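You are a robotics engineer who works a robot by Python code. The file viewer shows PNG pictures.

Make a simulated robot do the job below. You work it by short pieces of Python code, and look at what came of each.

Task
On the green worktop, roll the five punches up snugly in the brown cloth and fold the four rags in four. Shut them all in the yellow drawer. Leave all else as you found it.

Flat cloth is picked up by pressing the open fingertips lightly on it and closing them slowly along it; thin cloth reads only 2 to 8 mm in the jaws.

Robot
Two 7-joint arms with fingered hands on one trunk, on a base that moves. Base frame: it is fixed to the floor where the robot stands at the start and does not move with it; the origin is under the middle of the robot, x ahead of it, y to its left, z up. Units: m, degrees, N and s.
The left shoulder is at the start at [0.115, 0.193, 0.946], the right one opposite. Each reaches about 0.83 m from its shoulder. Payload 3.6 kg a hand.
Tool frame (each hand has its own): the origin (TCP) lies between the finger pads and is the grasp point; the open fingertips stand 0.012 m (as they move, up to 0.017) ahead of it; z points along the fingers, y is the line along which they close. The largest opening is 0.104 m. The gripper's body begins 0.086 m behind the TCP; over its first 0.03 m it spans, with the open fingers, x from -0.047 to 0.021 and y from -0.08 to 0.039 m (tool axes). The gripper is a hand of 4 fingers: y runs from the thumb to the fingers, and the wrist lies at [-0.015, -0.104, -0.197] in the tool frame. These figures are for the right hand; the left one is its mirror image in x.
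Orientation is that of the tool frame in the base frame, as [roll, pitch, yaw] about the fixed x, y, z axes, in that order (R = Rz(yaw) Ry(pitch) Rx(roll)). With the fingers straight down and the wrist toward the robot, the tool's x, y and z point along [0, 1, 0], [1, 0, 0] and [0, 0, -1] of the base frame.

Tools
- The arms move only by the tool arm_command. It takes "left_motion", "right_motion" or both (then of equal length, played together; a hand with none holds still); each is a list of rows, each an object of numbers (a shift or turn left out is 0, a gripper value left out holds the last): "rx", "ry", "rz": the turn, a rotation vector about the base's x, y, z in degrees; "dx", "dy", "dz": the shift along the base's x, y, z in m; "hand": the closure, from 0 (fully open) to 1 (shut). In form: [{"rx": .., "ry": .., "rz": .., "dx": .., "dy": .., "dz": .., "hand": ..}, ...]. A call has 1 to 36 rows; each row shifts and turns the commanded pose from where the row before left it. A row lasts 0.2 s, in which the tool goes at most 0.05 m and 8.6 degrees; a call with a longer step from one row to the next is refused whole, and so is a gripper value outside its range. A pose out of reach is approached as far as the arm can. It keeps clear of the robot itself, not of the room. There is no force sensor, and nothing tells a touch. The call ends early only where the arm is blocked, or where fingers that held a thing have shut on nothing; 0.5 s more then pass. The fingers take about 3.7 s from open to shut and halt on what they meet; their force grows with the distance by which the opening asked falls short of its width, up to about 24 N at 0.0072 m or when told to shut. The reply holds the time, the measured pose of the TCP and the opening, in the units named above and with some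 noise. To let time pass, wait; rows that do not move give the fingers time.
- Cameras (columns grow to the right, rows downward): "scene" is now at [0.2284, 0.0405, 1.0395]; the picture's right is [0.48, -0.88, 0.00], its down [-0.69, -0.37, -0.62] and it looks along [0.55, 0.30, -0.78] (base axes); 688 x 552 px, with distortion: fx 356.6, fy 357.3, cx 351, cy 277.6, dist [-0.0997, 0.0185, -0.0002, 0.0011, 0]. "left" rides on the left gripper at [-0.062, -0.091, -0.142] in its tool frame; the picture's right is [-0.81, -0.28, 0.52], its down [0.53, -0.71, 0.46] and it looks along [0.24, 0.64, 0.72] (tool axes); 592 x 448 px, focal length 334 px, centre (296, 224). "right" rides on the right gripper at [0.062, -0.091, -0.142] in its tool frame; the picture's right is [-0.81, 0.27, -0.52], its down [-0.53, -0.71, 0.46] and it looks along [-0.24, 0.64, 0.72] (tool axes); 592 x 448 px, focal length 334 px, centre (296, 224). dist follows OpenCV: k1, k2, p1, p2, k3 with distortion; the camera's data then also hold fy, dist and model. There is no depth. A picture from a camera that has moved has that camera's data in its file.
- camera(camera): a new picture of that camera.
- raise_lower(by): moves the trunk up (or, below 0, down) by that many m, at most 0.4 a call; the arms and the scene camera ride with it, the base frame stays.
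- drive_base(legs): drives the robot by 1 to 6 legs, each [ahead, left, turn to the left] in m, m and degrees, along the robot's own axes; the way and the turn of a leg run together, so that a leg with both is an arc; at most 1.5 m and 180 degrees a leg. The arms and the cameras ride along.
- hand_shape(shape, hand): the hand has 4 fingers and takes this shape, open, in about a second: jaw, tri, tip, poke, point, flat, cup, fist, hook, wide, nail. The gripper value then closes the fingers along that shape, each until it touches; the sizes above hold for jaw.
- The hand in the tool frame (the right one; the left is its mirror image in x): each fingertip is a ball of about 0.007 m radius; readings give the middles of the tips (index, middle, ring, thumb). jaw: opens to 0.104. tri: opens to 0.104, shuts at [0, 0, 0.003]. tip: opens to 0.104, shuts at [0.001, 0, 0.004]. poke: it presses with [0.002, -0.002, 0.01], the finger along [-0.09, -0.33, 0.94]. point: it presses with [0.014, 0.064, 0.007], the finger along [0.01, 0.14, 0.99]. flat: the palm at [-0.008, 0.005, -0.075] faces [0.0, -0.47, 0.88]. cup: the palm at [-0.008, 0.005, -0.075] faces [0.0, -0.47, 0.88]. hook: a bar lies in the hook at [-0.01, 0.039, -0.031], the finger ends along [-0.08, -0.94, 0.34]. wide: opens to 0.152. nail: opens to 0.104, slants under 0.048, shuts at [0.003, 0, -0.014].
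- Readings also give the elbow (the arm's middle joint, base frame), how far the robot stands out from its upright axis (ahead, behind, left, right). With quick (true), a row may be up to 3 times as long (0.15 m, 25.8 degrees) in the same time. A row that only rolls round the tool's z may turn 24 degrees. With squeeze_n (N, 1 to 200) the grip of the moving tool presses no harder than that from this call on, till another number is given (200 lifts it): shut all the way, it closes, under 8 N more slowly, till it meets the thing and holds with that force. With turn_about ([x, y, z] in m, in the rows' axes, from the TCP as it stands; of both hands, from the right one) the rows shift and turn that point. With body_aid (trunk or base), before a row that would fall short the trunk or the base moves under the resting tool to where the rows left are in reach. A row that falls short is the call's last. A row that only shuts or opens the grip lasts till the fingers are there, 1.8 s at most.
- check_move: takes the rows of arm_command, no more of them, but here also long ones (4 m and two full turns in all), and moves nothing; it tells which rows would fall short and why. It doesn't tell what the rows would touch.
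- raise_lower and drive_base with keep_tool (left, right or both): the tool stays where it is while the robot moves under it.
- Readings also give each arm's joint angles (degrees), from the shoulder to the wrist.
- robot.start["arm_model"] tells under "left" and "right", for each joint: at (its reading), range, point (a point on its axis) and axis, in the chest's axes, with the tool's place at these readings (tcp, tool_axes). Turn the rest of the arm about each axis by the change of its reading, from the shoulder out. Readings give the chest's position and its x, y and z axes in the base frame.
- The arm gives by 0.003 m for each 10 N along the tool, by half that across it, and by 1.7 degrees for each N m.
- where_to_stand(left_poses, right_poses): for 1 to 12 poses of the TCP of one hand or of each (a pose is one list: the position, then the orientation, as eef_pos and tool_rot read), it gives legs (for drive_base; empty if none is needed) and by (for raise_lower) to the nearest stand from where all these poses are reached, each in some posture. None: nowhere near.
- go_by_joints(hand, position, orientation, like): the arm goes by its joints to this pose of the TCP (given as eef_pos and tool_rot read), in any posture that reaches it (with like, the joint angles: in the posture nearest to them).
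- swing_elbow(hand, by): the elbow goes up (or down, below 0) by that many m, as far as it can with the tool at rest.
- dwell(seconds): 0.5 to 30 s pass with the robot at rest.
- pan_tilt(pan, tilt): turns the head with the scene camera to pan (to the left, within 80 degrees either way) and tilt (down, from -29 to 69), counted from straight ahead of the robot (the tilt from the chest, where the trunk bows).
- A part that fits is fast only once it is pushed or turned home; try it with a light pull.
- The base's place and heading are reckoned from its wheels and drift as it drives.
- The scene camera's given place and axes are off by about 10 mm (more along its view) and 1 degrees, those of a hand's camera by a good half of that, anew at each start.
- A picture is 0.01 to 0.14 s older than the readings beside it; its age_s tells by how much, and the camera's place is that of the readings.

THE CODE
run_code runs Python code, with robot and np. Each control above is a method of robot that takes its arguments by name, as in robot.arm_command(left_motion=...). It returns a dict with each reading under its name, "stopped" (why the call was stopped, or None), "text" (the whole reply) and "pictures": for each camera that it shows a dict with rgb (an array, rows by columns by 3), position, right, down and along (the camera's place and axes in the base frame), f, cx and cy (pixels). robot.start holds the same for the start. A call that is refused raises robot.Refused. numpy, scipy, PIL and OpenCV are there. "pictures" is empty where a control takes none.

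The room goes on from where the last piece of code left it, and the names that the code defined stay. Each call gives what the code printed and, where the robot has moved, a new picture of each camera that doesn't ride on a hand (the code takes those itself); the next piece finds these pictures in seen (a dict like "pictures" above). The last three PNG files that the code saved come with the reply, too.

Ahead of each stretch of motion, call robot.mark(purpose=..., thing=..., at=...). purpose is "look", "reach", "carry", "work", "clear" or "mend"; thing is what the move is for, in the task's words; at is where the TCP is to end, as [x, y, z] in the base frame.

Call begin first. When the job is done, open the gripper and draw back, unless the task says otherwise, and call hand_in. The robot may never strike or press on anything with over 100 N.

Request:
begin()

```text
The code runs in /workdir/runs/start0.
t: 0.0
left_eef_pos: [0.4496, 0.382, 0.911]
left_tool_rot: [180.0, 0.0, 90.0]
left_opening: 0.1038
left_shape: jaw
left_fingertips: [[-0.0053, 0.0586, 0.0034], [0.0106, 0.0595, 0.0031], [0.0283, 0.0598, -0.0003], [-0.0007, -0.0588, 0.0016]]
left_joint angles: [49.2, 83.8, 30.5, 120.8, 86.3, -94.3, 27.6]
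left_elbow: [0.143, 0.504, 0.931]
right_eef_pos: [0.4842, 0.0223, 0.9056]
right_tool_rot: [180.0, 0.0, 90.0]
right_opening: 0.1038
right_shape: jaw
right_fingertips: [[0.0065, 0.0576, 0.0024], [-0.0111, 0.0593, 0.0043], [-0.0281, 0.0595, -0.0003], [0.0003, -0.0587, 0.0016]]
right_joint angles: [153.2, 21.4, -81.7, 116.3, -100.9, 98.5, -86.8]
right_elbow: [0.392, -0.28, 1.065]
trunk travel left (down, up): [-0.177, 0.359]
robot x, y, heading: [0.0008, 0.0015, -0.1]
stands out: [0.56, 0.3, 0.57, 0.34]
chest position: [0.1, -0.0, 0.9593]
chest axes: [[0.7573, 0.0, -0.653], [0.0, 1.0, 0.0], [0.653, 0.0, 0.7573]]
head pan, tilt: [28.4, 51.4]
at 0 s; pictures: scene
```

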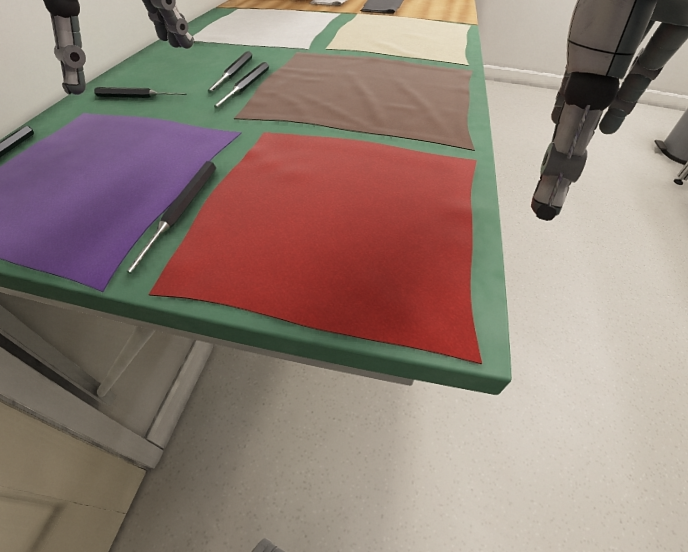

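```python
import json
print(robot.start.keys())
for k,v in robot.start.items():
    if k not in('pictures','text'): print(k,v)
p=robot.start['pictures']['scene']
print({k:(v if k!='rgb' else v.shape) for k,v in p.items()})
from PIL import Image
for c in ['left','right']:
    r=robot.camera(camera=c)
    print(r['text'])
    q=r['pictures'][c]
    print({k:(v if k!='rgb' else v.shape) for k,v in q.items()})
    Image.fromarray(q['rgb']).save(c+'.png')
Image.fromarray(p['rgb']).resize((1376,1104),Image.LANCZOS).save('s.png')
```

```text
dict_keys(['stopped', 'text', 't', 'left_eef_pos', 'left_tool_rot', 'left_opening', 'left_shape', 'left_fingertips', 'left_joint angles', 'left_elbow', 'right_eef_pos', 'right_tool_rot', 'right_opening', 'right_shape', 'right_fingertips', 'right_joint angles', 'right_elbow', 'trunk travel left (down, up)', 'robot x, y, heading', 'stands out', 'chest position', 'chest axes', 'head pan, tilt', 'pictures', 'arm_model'])
stopped None
t 0.0
left_eef_pos [0.4496, 0.382, 0.911]
left_tool_rot [180.0, 0.0, 90.0]
left_opening 0.1038
left_shape jaw
left_fingertips [[-0.0053, 0.0586, 0.0034], [0.0106, 0.0595, 0.0031], [0.0283, 0.0598, -0.0003], [-0.0007, -0.0588, 0.0016]]
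left_joint angles [49.2, 83.8, 30.5, 120.8, 86.3, -94.3, 27.6]
left_elbow [0.143, 0.504, 0.931]
right_eef_pos [0.4842, 0.0223, 0.9056]
right_tool_rot [180.0, 0.0, 90.0]
right_opening 0.1038
right_shape jaw
right_fingertips [[0.0065, 0.0576, 0.0024], [-0.0111, 0.0593, 0.0043], [-0.0281, 0.0595, -0.0003], [0.0003, -0.0587, 0.0016]]
right_joint angles [153.2, 21.4, -81.7, 116.3, -100.9, 98.5, -86.8]
right_elbow [0.392, -0.28, 1.065]
trunk travel left (down, up) [-0.177, 0.359]
robot x, y, heading [0.0008, 0.0015, -0.1]
stands out [0.56, 0.3, 0.57, 0.34]
chest position [0.1, -0.0, 0.9593]
chest axes [[0.7573, 0.0, -0.653], [0.0, 1.0, 0.0], [0.653, 0.0, 0.7573]]
head pan, tilt [28.4, 51.4]
arm_model {'left': {'at': [49.22, 83.82, 30.45, 120.76, 86.28, -94.27, 27.57], 'range': [[-66.0, 170.0], [-23.0, 147.0], [-147.0, 147.0], [2.0, 144.0], [-164.0, 164.0], [-115.0, 115.0], [-172.0, 172.0]], 'point': [[0.02, 0.1246, 0.0], [0.02, 0.1926, 0.0], [0.0276, 0.2857, -0.0066], [0.0507, 0.5044, 0.0067], [0.066, 0.4876, 0.1006], [0.0884, 0.3972, 0.2729], [0.1421, 0.3971, 0.2613]], 'axis': [[0.0, -1.0, 0.0], [0.6531, 0.0, 0.7572], [-0.0815, -0.9942, 0.0703], [0.98, -0.0928, -0.176], [-0.1143, 0.4615, -0.8797], [-0.0989, -0.8864, -0.4522], [-0.9773, 0.0009, 0.212]], 'slides': [False, False, False, False, False, False, False], 'tcp': [0.2963, 0.382, 0.1917], 'tool_axes': [[0.0008, 1.0, -0.0002], [0.7575, -0.0005, 0.6529], [0.6529, -0.0007, -0.7575]]}, 'right': {'at': [153.25, 21.39, -81.66, 116.29, -100.91, 98.5, -86.85], 'range': [[-66.0, 170.0], [-23.0, 147.0], [-147.0, 147.0], [2.0, 144.0], [-164.0, 164.0], [-115.0, 115.0], [-172.0, 172.0]], 'point': [[0.02, -0.1246, 0.0], [0.02, -0.1926, 0.0], [0.0592, -0.2267, 0.0778], [0.1517, -0.2795, 0.2707], [0.1487, -0.1861, 0.2955], [0.1182, 0.0073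, 0.2914], [0.1719, 0.0073, 0.2798]], 'axis': [[0.0, -1.0, 0.0], [0.893, 0.0, -0.4501], [0.4192, -0.3647, 0.8315], [-0.9073, -0.135, 0.3982], [-0.1561, 0.9875, -0.0209], [-0.2116, -0.0541, -0.9758], [0.9773, 0.0003, -0.212]], 'slides': [False, False, False, False, False, False, False], 'tcp': [0.3261, 0.0223, 0.2102], 'tool_axes': [[-0.0001, 1.0, 0.0009], [0.7574, -0.0005, 0.6529], [0.6529, 0.0007, -0.7574]]}}
{'position': array([0.2284, 0.0405, 1.0395]), 'right': array([ 0.476 , -0.8795,  0.    ]), 'down': array([-0.6873, -0.372 , -0.6238]), 'along': array([ 0.5487,  0.2969, -0.7815]), 'f': 356.6, 'cx': 351.0, 'cy': 277.6, 'fy': 357.3, 'dist': array([-0.0997,  0.0185, -0.0002,  0.0011,  0.    ]), 'model': 'radial', 'age_s': 0.054, 'rgb': (552, 688, 3)}
taken
{'position': array([0.3592, 0.3199, 1.0526]), 'right': array([-0.2756, -0.8105, -0.5169]), 'down': array([-0.7134,  0.5329, -0.4552]), 'along': array([ 0.6444,  0.2433, -0.7251]), 'f': 334.5, 'cx': 296.0, 'cy': 224.0, 'age_s': 0.03, 'rgb': (448, 592, 3)}
taken
{'position': array([0.3931, 0.0848, 1.0469]), 'right': array([ 0.2752, -0.8109,  0.5164]), 'down': array([-0.7137, -0.5322, -0.4554]), 'along': array([ 0.644 , -0.2432, -0.7252]), 'f': 334.5, 'cx': 296.0, 'cy': 224.0, 'age_s': 0.047, 'rgb': (448, 592, 3)}
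at 0 s; pictures: left.png, right.png, s.png
```

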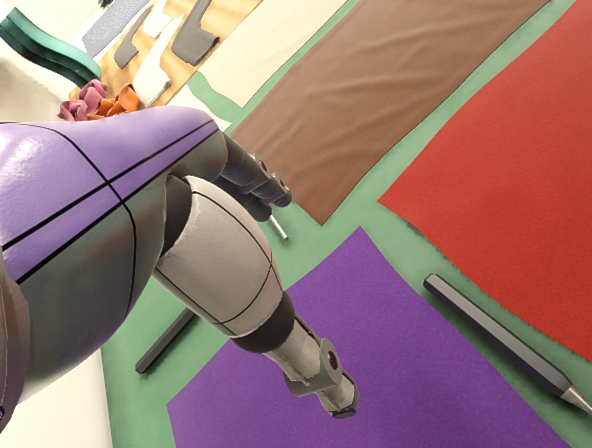

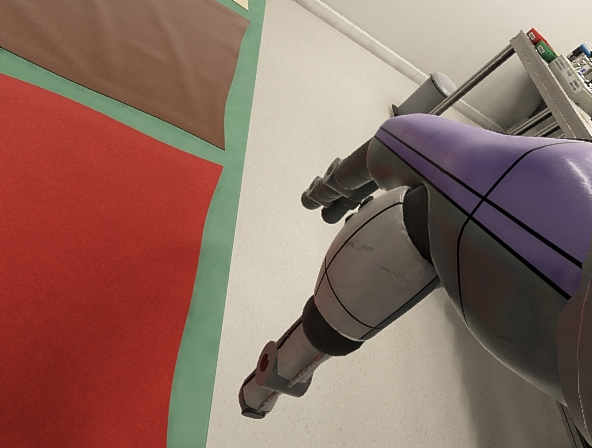

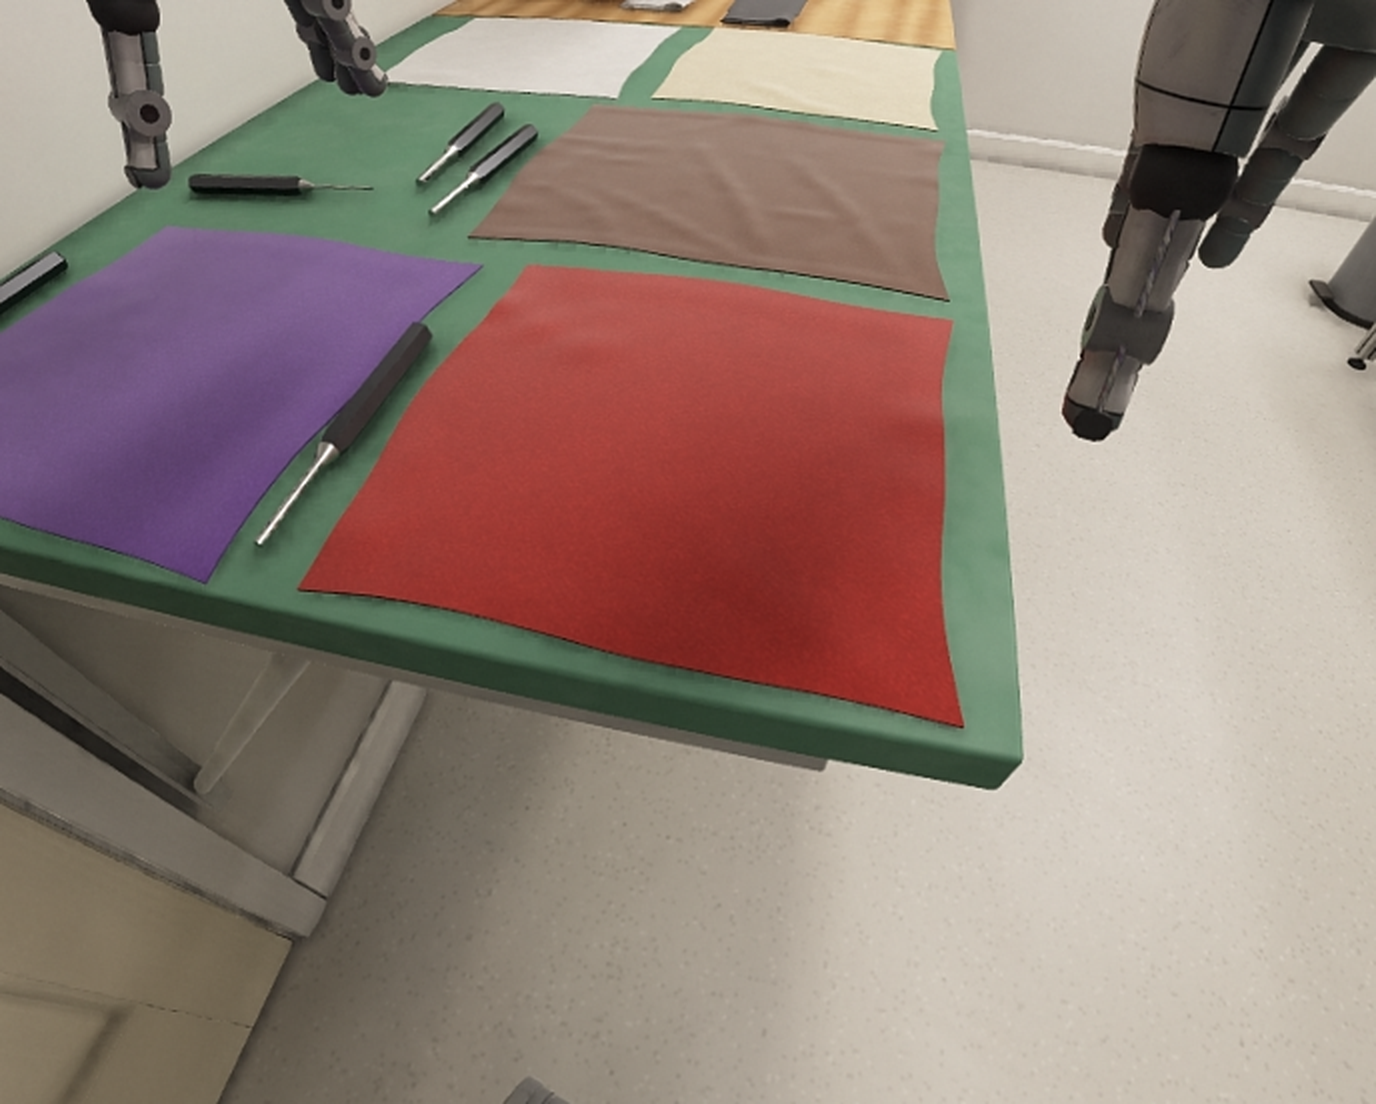

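```python
import cv2, numpy as np
from PIL import Image
from scipy.spatial.transform import Rotation as Rot
np.set_printoptions(precision=4,suppress=True,linewidth=160)
def Kof(p):
    return np.array([[p['f'],0,p['cx']],[0,p.get('fy',p['f']),p['cy']],[0,0,1.]])
def Dof(p):
    return np.array(p.get('dist',np.zeros(5)),float)
def Rof(p):
    return np.stack([p['right'],p['down'],p['along']],1)
def ray(p,uv):
    uv=np.array(uv,float).reshape(-1,1,2)
    n=cv2.undistortPointsIter(uv,Kof(p),Dof(p),None,None,(3,100,1e-9)).reshape(-1,2)
    d=np.c_[n,np.ones(len(n))]@Rof(p).T
    return d/np.linalg.norm(d,axis=1,keepdims=True)
def onz(p,uv,z):
    d=ray(p,uv); o=np.array(p['position'])
    return o+d*((z-o[2])/d[:,2])[:,None]
def proj(p,X):
    X=np.array(X,float).reshape(-1,3)
    c=(X-np.array(p['position']))@Rof(p)
    uv,_=cv2.projectPoints(c,np.zeros(3),np.zeros(3),Kof(p),Dof(p))
    return uv.reshape(-1,2)
def tri(obs):
    A=np.zeros((3,3));b=np.zeros(3)
    for p,uv in obs:
        d=ray(p,uv)[0];M=np.eye(3)-np.outer(d,d);A+=M;b+=M@np.array(p['position'])
    X=np.linalg.solve(A,b)
    return X,[np.round(proj(p,X)[0]-uv,1) for p,uv in obs]
def save(p,name,s=2,box=None):
    im=Image.fromarray(p['rgb'] if isinstance(p,dict) else p)
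    if box: im=im.crop(box)
    im.resize((int(im.width*s),int(im.height*s)),Image.LANCZOS).save(name)
def cam(c='scene'):
    return robot.camera(camera=c)['pictures'][c]
P={}
P['s0']=robot.start['pictures']['scene'];P['l0']=cam('left');P['r0']=cam('right')
print(tri([(P['s0'],(241,132.5)),(P['l0'],(360,227))]))
print(tri([(P['s0'],(263,133)),(P['l0'],(378,201))]))
print(tri([(P['s0'],(234,118.5)),(P['l0'],(322,226))]))
print(tri([(P['s0'],(476,160)),(P['r0'],(223,166))]))
print(tri([(P['s0'],(474.5,150)),(P['r0'],(225,150))]))
robot.mark(purpose='look',thing='the green worktop and the yellow drawer',at=[0.45,0.38,0.911])
r=robot.pan_tilt(pan=70,tilt=40); P['s1']=cam(); save(P['s1'],'a.png',1.5)
r=robot.pan_tilt(pan=15,tilt=15); P['s2']=cam(); save(P['s2'],'b.png',1.5)
r=robot.pan_tilt(pan=-55,tilt=15); P['s3']=cam(); save(P['s3'],'c.png',1.5)
print(r['text'])
```

```text
(array([0.5187, 0.3468, 0.8219]), [array([ 1.8, -2. ]), array([0.7, 3.7])])
(array([0.5319, 0.3234, 0.8207]), [array([ 1.9, -2.3]), array([0.9, 4.1])])
(array([0.5393, 0.3752, 0.8242]), [array([ 1.7, -2. ]), array([0.7, 3.6])])
(array([0.6248, 0.0893, 0.8   ]), [array([-3.5, -0.2]), array([4.1, 1.5])])
(array([0.6429, 0.0965, 0.8016]), [array([-3.4, -0.2]), array([3.9, 1.5])])
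t: 4.9
left_eef_pos: [0.4496, 0.382, 0.911]
left_tool_rot: [180.0, 0.0, 90.0]
left_opening: 0.1038
left_shape: jaw
left_fingertips: [[-0.0053, 0.0586, 0.0034], [0.0106, 0.0595, 0.0031], [0.0283, 0.0598, -0.0003], [-0.0007, -0.0588, 0.0016]]
left_joint angles: [49.2, 83.8, 30.5, 120.8, 86.3, -94.3, 27.6]
left_elbow: [0.143, 0.504, 0.931]
right_eef_pos: [0.4842, 0.0223, 0.9056]
right_tool_rot: [180.0, 0.0, 90.0]
right_opening: 0.1038
right_shape: jaw
right_fingertips: [[0.0065, 0.0576, 0.0024], [-0.0111, 0.0593, 0.0043], [-0.0281, 0.0595, -0.0003], [0.0003, -0.0587, 0.0016]]
right_joint angles: [153.2, 21.4, -81.7, 116.3, -100.9, 98.5, -86.9]
right_elbow: [0.392, -0.28, 1.065]
trunk travel left (down, up): [-0.177, 0.359]
robot x, y, heading: [0.0008, 0.0015, -0.1]
stands out: [0.56, 0.3, 0.57, 0.34]
chest position: [0.1, -0.0, 0.9593]
chest axes: [[0.7573, 0.0, -0.653], [0.0, 1.0, 0.0], [0.653, 0.0, 0.7573]]
head pan, tilt: [-54.8, 15.0]
at 5 s; pictures: scene, a.png, b.png, c.png
```

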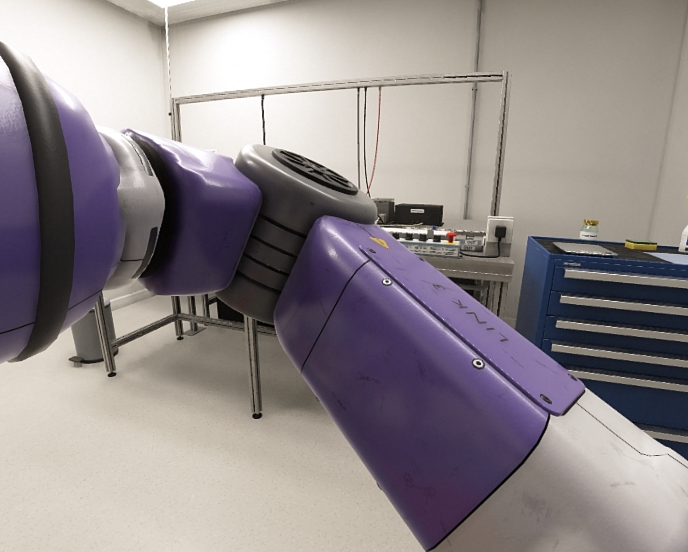

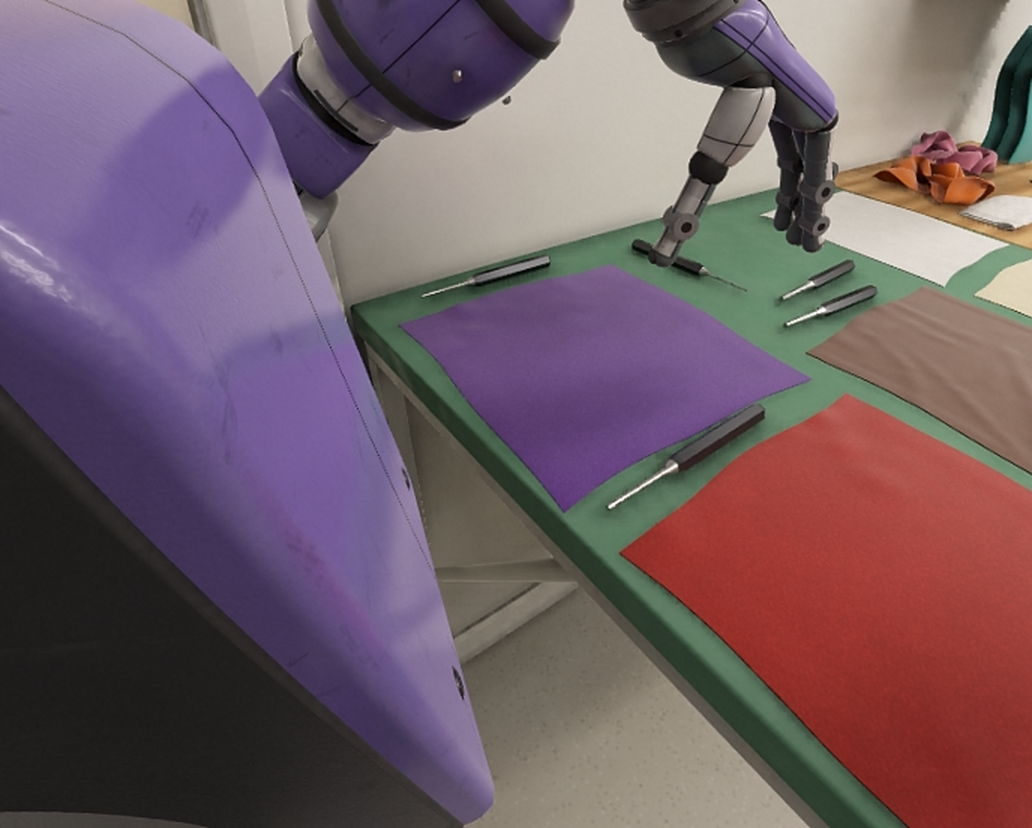

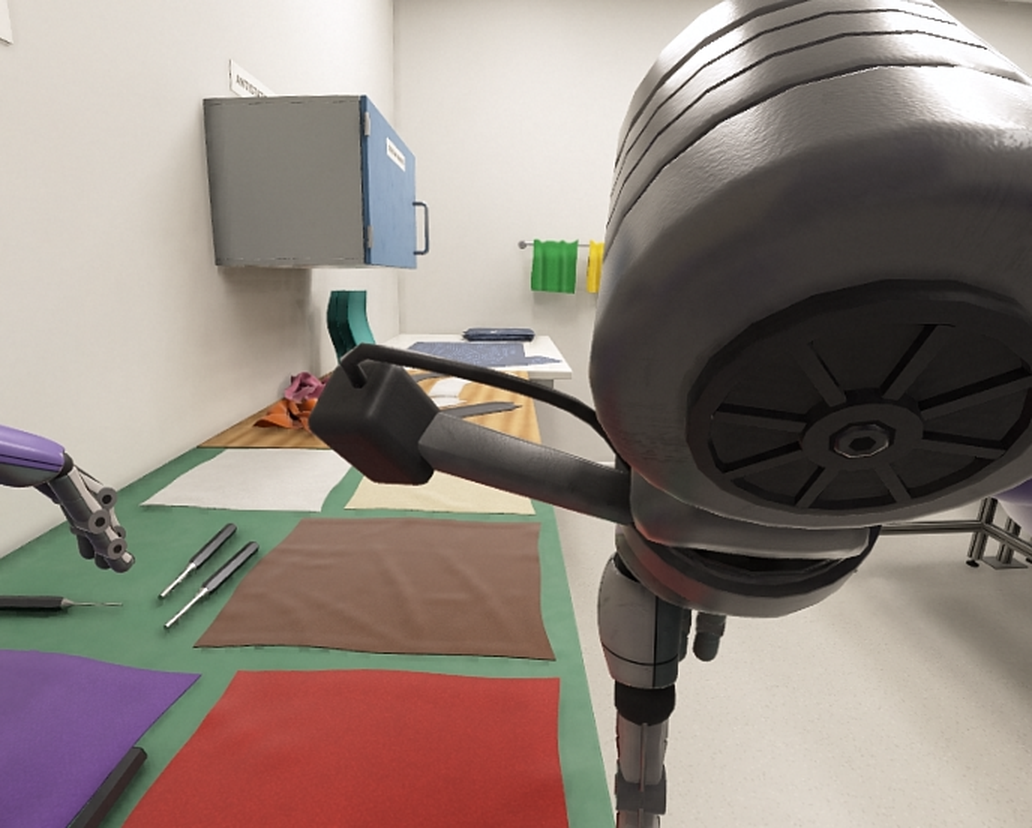

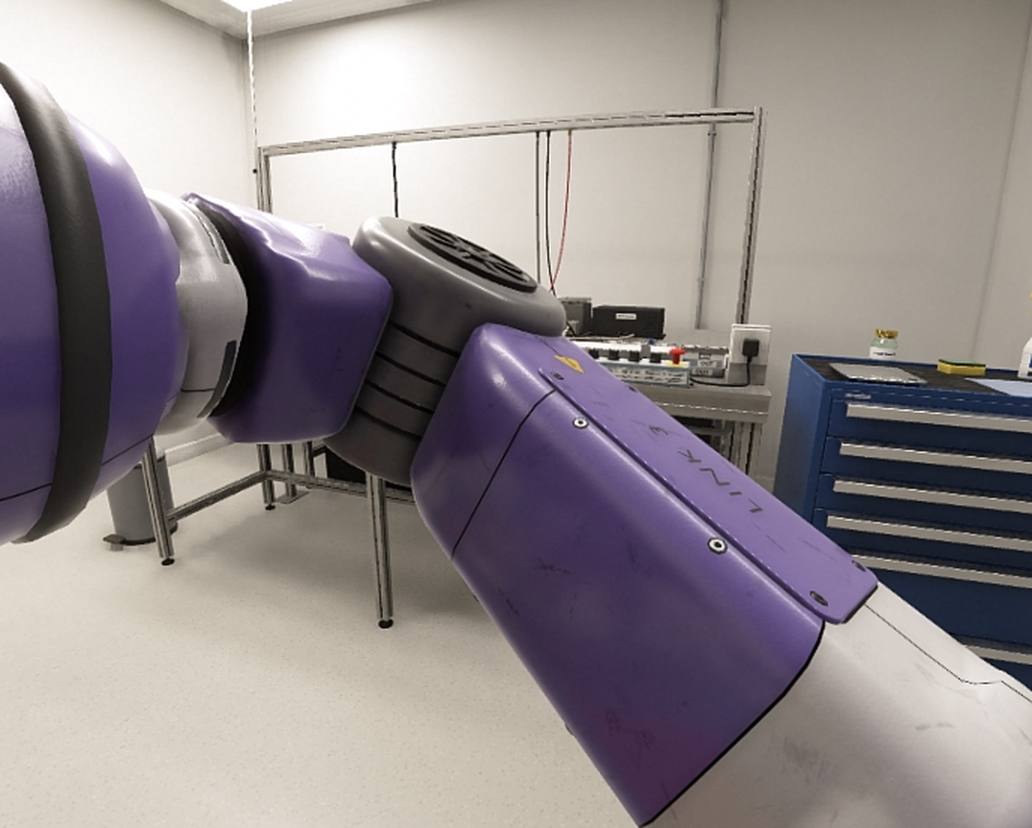

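```python
def ortho(p,z,x0,x1,y0,y1,res=0.001,T=None):
    # image: up = +x, left = +y  (T: optional 2D frame (origin,angle))
    xs=np.arange(x1,x0,-res);ys=np.arange(y1,y0,-res)
    X,Y=np.meshgrid(xs,ys,indexing='ij')
    if T is not None:
        o,a=T;c,s=np.cos(a),np.sin(a)
        X,Y=o[0]+c*X-s*Y,o[1]+s*X+c*Y
    W=np.stack([X,Y,np.full_like(X,z)],-1).reshape(-1,3)
    c=(W-np.array(p['position']))@Rof(p)
    ok=c[:,2]>0.02
    xn=c[:,0]/np.maximum(c[:,2],1e-3);yn=c[:,1]/np.maximum(c[:,2],1e-3)
    r2=xn**2+yn**2;ok&=r2<2.6
    k1,k2,p1,p2,k3=Dof(p)
    g=1+k1*r2+k2*r2**2+k3*r2**3
    xd=xn*g+2*p1*xn*yn+p2*(r2+2*xn**2);yd=yn*g+p1*(r2+2*yn**2)+2*p2*xn*yn
    K=Kof(p)
    u=np.where(ok,K[0,0]*xd+K[0,2],-10).reshape(X.shape).astype(np.float32)
    v=np.where(ok,K[1,1]*yd+K[1,2],-10).reshape(X.shape).astype(np.float32)
    return cv2.remap(p['rgb'],u,v,cv2.INTER_CUBIC)
def grid(im,x1,y1,res,step=0.05):
    im=im.copy();h,w=im.shape[:2]
    x=np.floor(x1/step)*step
    while (x1-x)/res<h:
        r=int(round((x1-x)/res));ov=im.copy();cv2.line(ov,(0,r),(w,r),(255,255,0),1);im=cv2.addWeighted(ov,.3,im,.7,0)
        cv2.putText(im,'%.2f'%x,(2,r-2),0,0.4,(255,255,0),1);x-=step
    y=np.floor(y1/step)*step
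    while (y1-y)/res<w:
        c=int(round((y1-y)/res));ov=im.copy();cv2.line(ov,(c,0),(c,h),(0,255,255),1);im=cv2.addWeighted(ov,.3,im,.7,0)
        cv2.putText(im,'%.2f'%y,(c+2,12),0,0.4,(0,255,255),1);y-=step
    return im
for k,n in (('s0','a.png'),('s1','b.png'),('s2','c.png')):
    Image.fromarray(grid(ortho(P[k],0.81,0.1,1.3,-0.1,0.9,0.0012),1.3,0.9,0.0012,0.1)).save(n)
print(onz(P['s0'],[(511,378),(0,259),(478,25)],0.81))
print(onz(P['s1'],[(235,205),(520,127)],0.81))
print(onz(P['s3'],[(257,416),(111,375),(179,339),(300,420)],0.0), onz(P['s3'],[(688,500)],0))
print(P['s1']['position'],P['s2']['position'],P['s3']['position'])
```

```text
[[ 0.3643 -0.011   0.81  ]
 [ 0.2499  0.4331  0.81  ]
 [ 1.1437  0.2199  0.81  ]]
[[0.1851 0.5784 0.81  ]
 [0.8463 0.7457 0.81  ]]
[[ 1.4485 -1.0334  0.    ]
 [ 2.4626 -0.7416  0.    ]
 [ 2.6155 -1.2851  0.    ]
 [ 1.2566 -1.1374  0.    ]] [[-0.2743 -1.5642  0.    ]]
[0.1866 0.0907 1.0575] [0.2578 0.028  1.103 ] [ 0.2157 -0.0883  1.1029]
at 5 s; pictures: a.png, b.png, c.png
```

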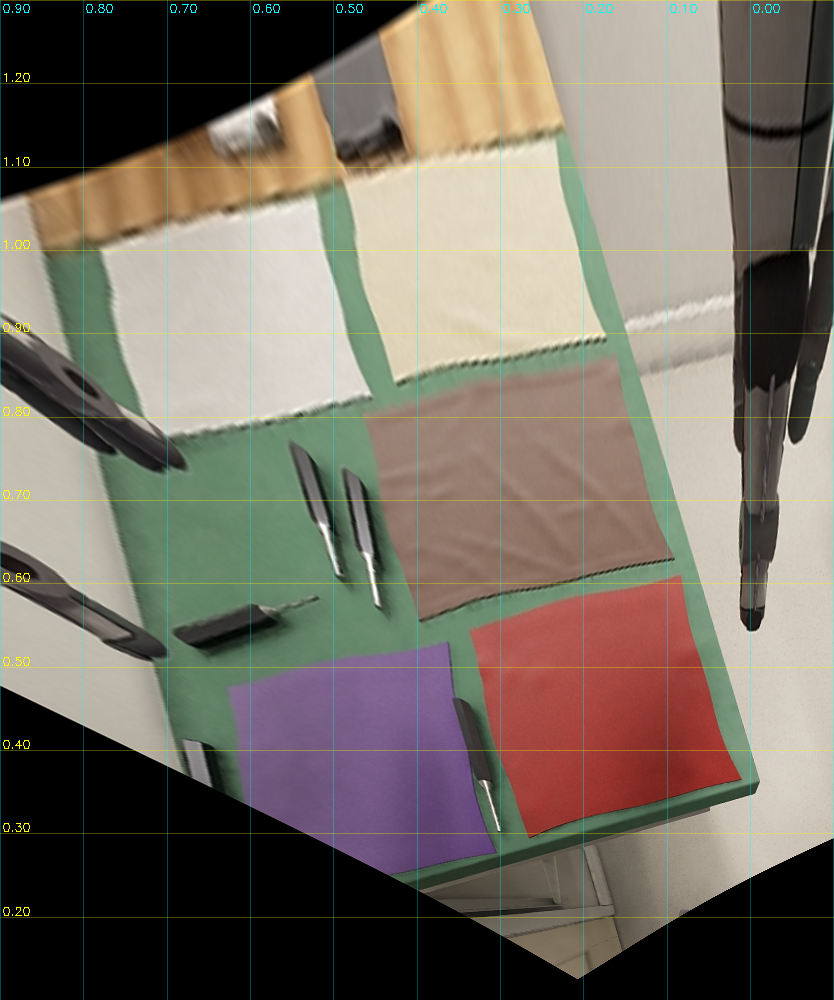

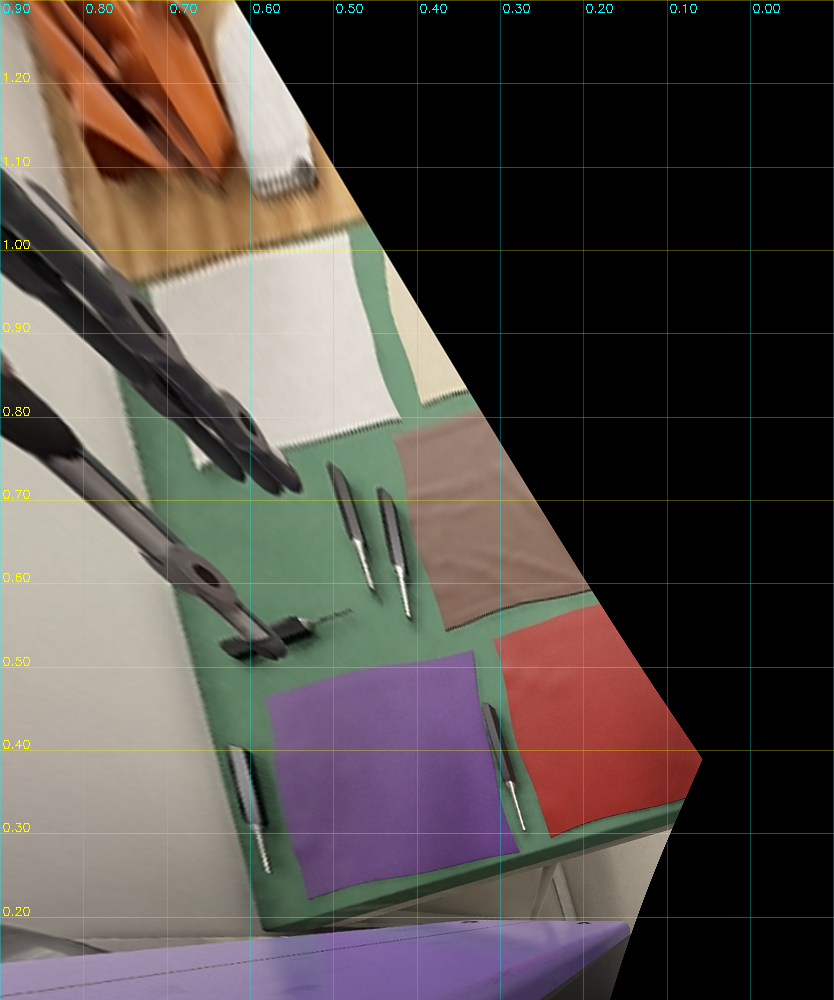

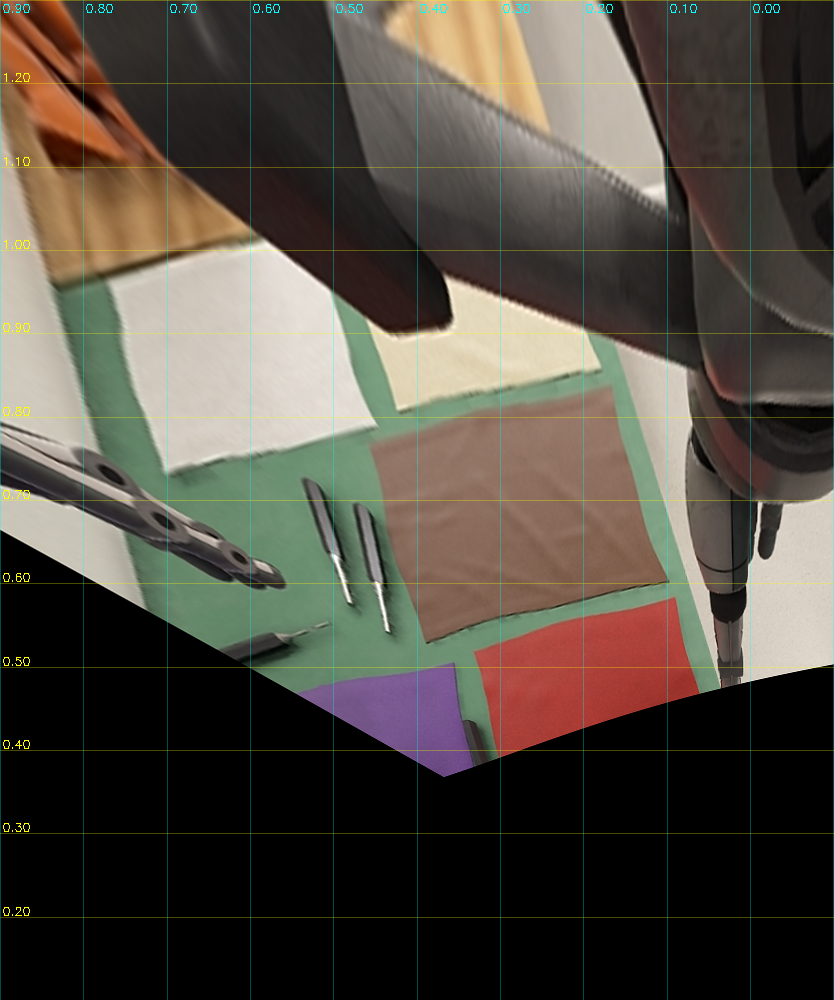

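```python
def brief(r):
    for k in ['stopped','t','left_eef_pos','left_tool_rot','left_opening','left_joint angles','left_elbow','right_eef_pos','right_tool_rot','right_opening','right_joint angles','right_elbow','robot x, y, heading','chest position','stands out','trunk travel left (down, up)','head pan, tilt']:
        if k in r: print(k,':',r[k])
LOG=[]
robot.mark(purpose='reach',thing='the front of the green worktop, for the punches',at=[0.55,0.1,1.1])
r=robot.drive_base(legs=[[0.0825,-0.592,53.25]]); brief(r)
r=robot.raise_lower(by=0.2); brief(r); print(r['chest axes'])
r=robot.pan_tilt(pan=0,tilt=40); R=r
P['s4']=cam(); save(P['s4'],'a.png',2); print(P['s4']['position'],P['s4']['along'])
```

```text
stopped : None
t : 10.6
left_eef_pos : [0.2996, 0.103, 0.9112]
left_tool_rot : [-180.0, 0.0, 143.0]
left_opening : 0.1038
left_joint angles : [49.2, 83.8, 30.5, 120.8, 86.3, -94.3, 27.6]
left_elbow : [0.017, -0.068, 0.931]
right_eef_pos : [0.6076, -0.0858, 0.9056]
right_tool_rot : [180.0, -0.1, 143.0]
right_opening : 0.1038
right_joint angles : [153.2, 21.4, -81.7, 116.3, -100.9, 98.5, -86.9]
right_elbow : [0.793, -0.341, 1.065]
robot x, y, heading : [0.3347, -0.4868, 53.3]
chest position : [0.3942, -0.4061, 0.9593]
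stands out : [0.56, 0.3, 0.57, 0.34]
trunk travel left (down, up) : [-0.177, 0.359]
head pan, tilt : [-54.9, 15.0]
stopped : None
t : 13.6
left_eef_pos : [0.2997, 0.1035, 1.1103]
left_tool_rot : [179.8, 0.1, 142.9]
left_opening : 0.1038
left_joint angles : [39.5, 99.8, 15.0, 114.1, 92.9, -74.7, 27.3]
left_elbow : [-0.009, -0.111, 1.209]
right_eef_pos : [0.6069, -0.0856, 1.1049]
right_tool_rot : [-179.9, -0.1, 143.0]
right_opening : 0.1038
right_joint angles : [137.0, 20.4, -78.8, 108.7, -106.4, 99.5, -94.9]
right_elbow : [0.771, -0.362, 1.239]
robot x, y, heading : [0.3345, -0.4867, 53.3]
chest position : [0.3679, -0.4399, 1.1546]
stands out : [0.56, 0.26, 0.57, 0.33]
trunk travel left (down, up) : [-0.377, 0.159]
head pan, tilt : [-54.9, 15.0]
[[0.5223, 0.6922, -0.498], [-0.7983, 0.6023, 0.0], [0.2999, 0.3976, 0.8672]]
[ 0.4525 -0.3279  1.2623] [ 0.4621  0.6115 -0.6423]
at 15 s; pictures: scene, a.png
```

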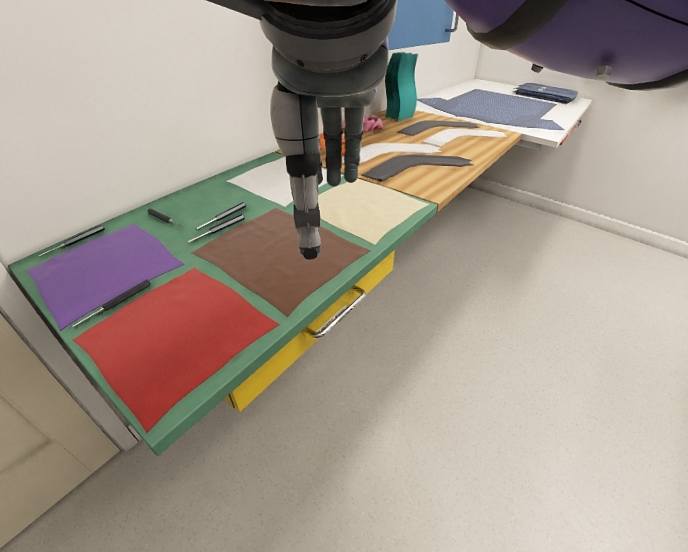

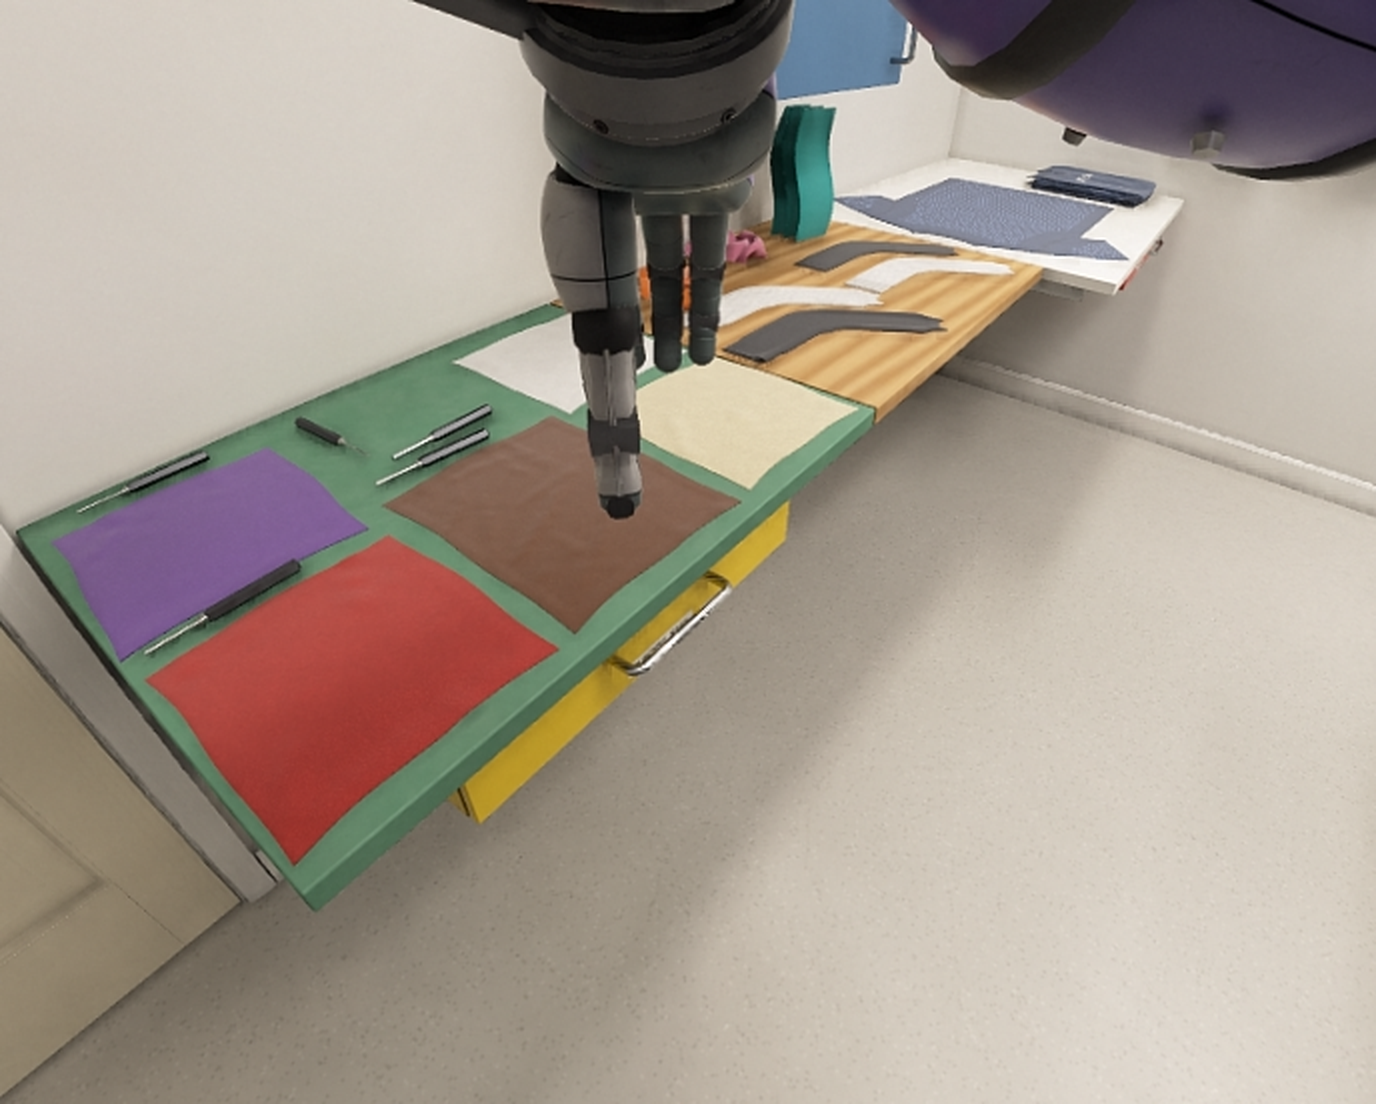

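```python
P['l4']=cam('left');P['r4']=cam('right')
RD={'0':robot.start,'4':R}
save(P['l4'],'a.png',2);save(P['r4'],'b.png',2)
for k in ['s0','s1','s2','s4','l4','r4']:
    print(k,P[k]['position'],P[k]['right'],P[k]['down'],P[k]['along'])
print(R['text'])
```

```text
s0 [0.2284 0.0405 1.0395] [ 0.476  -0.8795  0.    ] [-0.6873 -0.372  -0.6238] [ 0.5487  0.2969 -0.7815]
s1 [0.1866 0.0907 1.0575] [ 0.9395 -0.3424  0.    ] [-0.2204 -0.6047 -0.7653] [ 0.2621  0.7191 -0.6436]
s2 [0.2578 0.028  1.103 ] [ 0.2596 -0.9657  0.    ] [-0.25   -0.0672 -0.9659] [ 0.9328  0.2507 -0.2589]
s4 [ 0.4525 -0.3279  1.2623] [ 0.7978 -0.6029  0.    ] [-0.3873 -0.5124 -0.7664] [ 0.4621  0.6115 -0.6423]
l4 [ 0.295  -0.0063  1.252 ] [ 0.4818 -0.7069 -0.5179] [-0.8542 -0.2471 -0.4575] [ 0.1955  0.6628 -0.7229]
r4 [ 0.5022 -0.1203  1.247 ] [ 0.8136 -0.2688  0.5157] [-0.0048 -0.8899 -0.4562] [ 0.5815  0.3686 -0.7252]
t: 15.2
left_eef_pos: [0.2998, 0.1037, 1.1107]
left_tool_rot: [179.8, 0.0, 142.9]
left_opening: 0.1038
left_shape: jaw
left_fingertips: [[-0.0053, 0.0586, 0.0034], [0.0106, 0.0595, 0.0031], [0.0283, 0.0598, -0.0003], [-0.0007, -0.0588, 0.0016]]
left_joint angles: [39.3, 100.0, 15.1, 114.0, 93.0, -74.6, 27.3]
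left_elbow: [-0.009, -0.112, 1.21]
right_eef_pos: [0.6069, -0.0856, 1.1056]
right_tool_rot: [180.0, -0.1, 143.0]
right_opening: 0.1038
right_shape: jaw
right_fingertips: [[0.0065, 0.0576, 0.0024], [-0.0111, 0.0593, 0.0043], [-0.0281, 0.0595, -0.0003], [0.0003, -0.0587, 0.0016]]
right_joint angles: [137.1, 20.4, -78.7, 108.7, -106.4, 99.5, -94.9]
right_elbow: [0.771, -0.362, 1.24]
trunk travel left (down, up): [-0.377, 0.159]
robot x, y, heading: [0.3345, -0.4867, 53.3]
stands out: [0.56, 0.26, 0.57, 0.33]
chest position: [0.3679, -0.4399, 1.1546]
chest axes: [[0.5223, 0.6922, -0.4981], [-0.7983, 0.6023, 0.0], [0.3, 0.3976, 0.8671]]
head pan, tilt: [0.0, 40.0]
at 15 s; pictures: a.png, b.png
```

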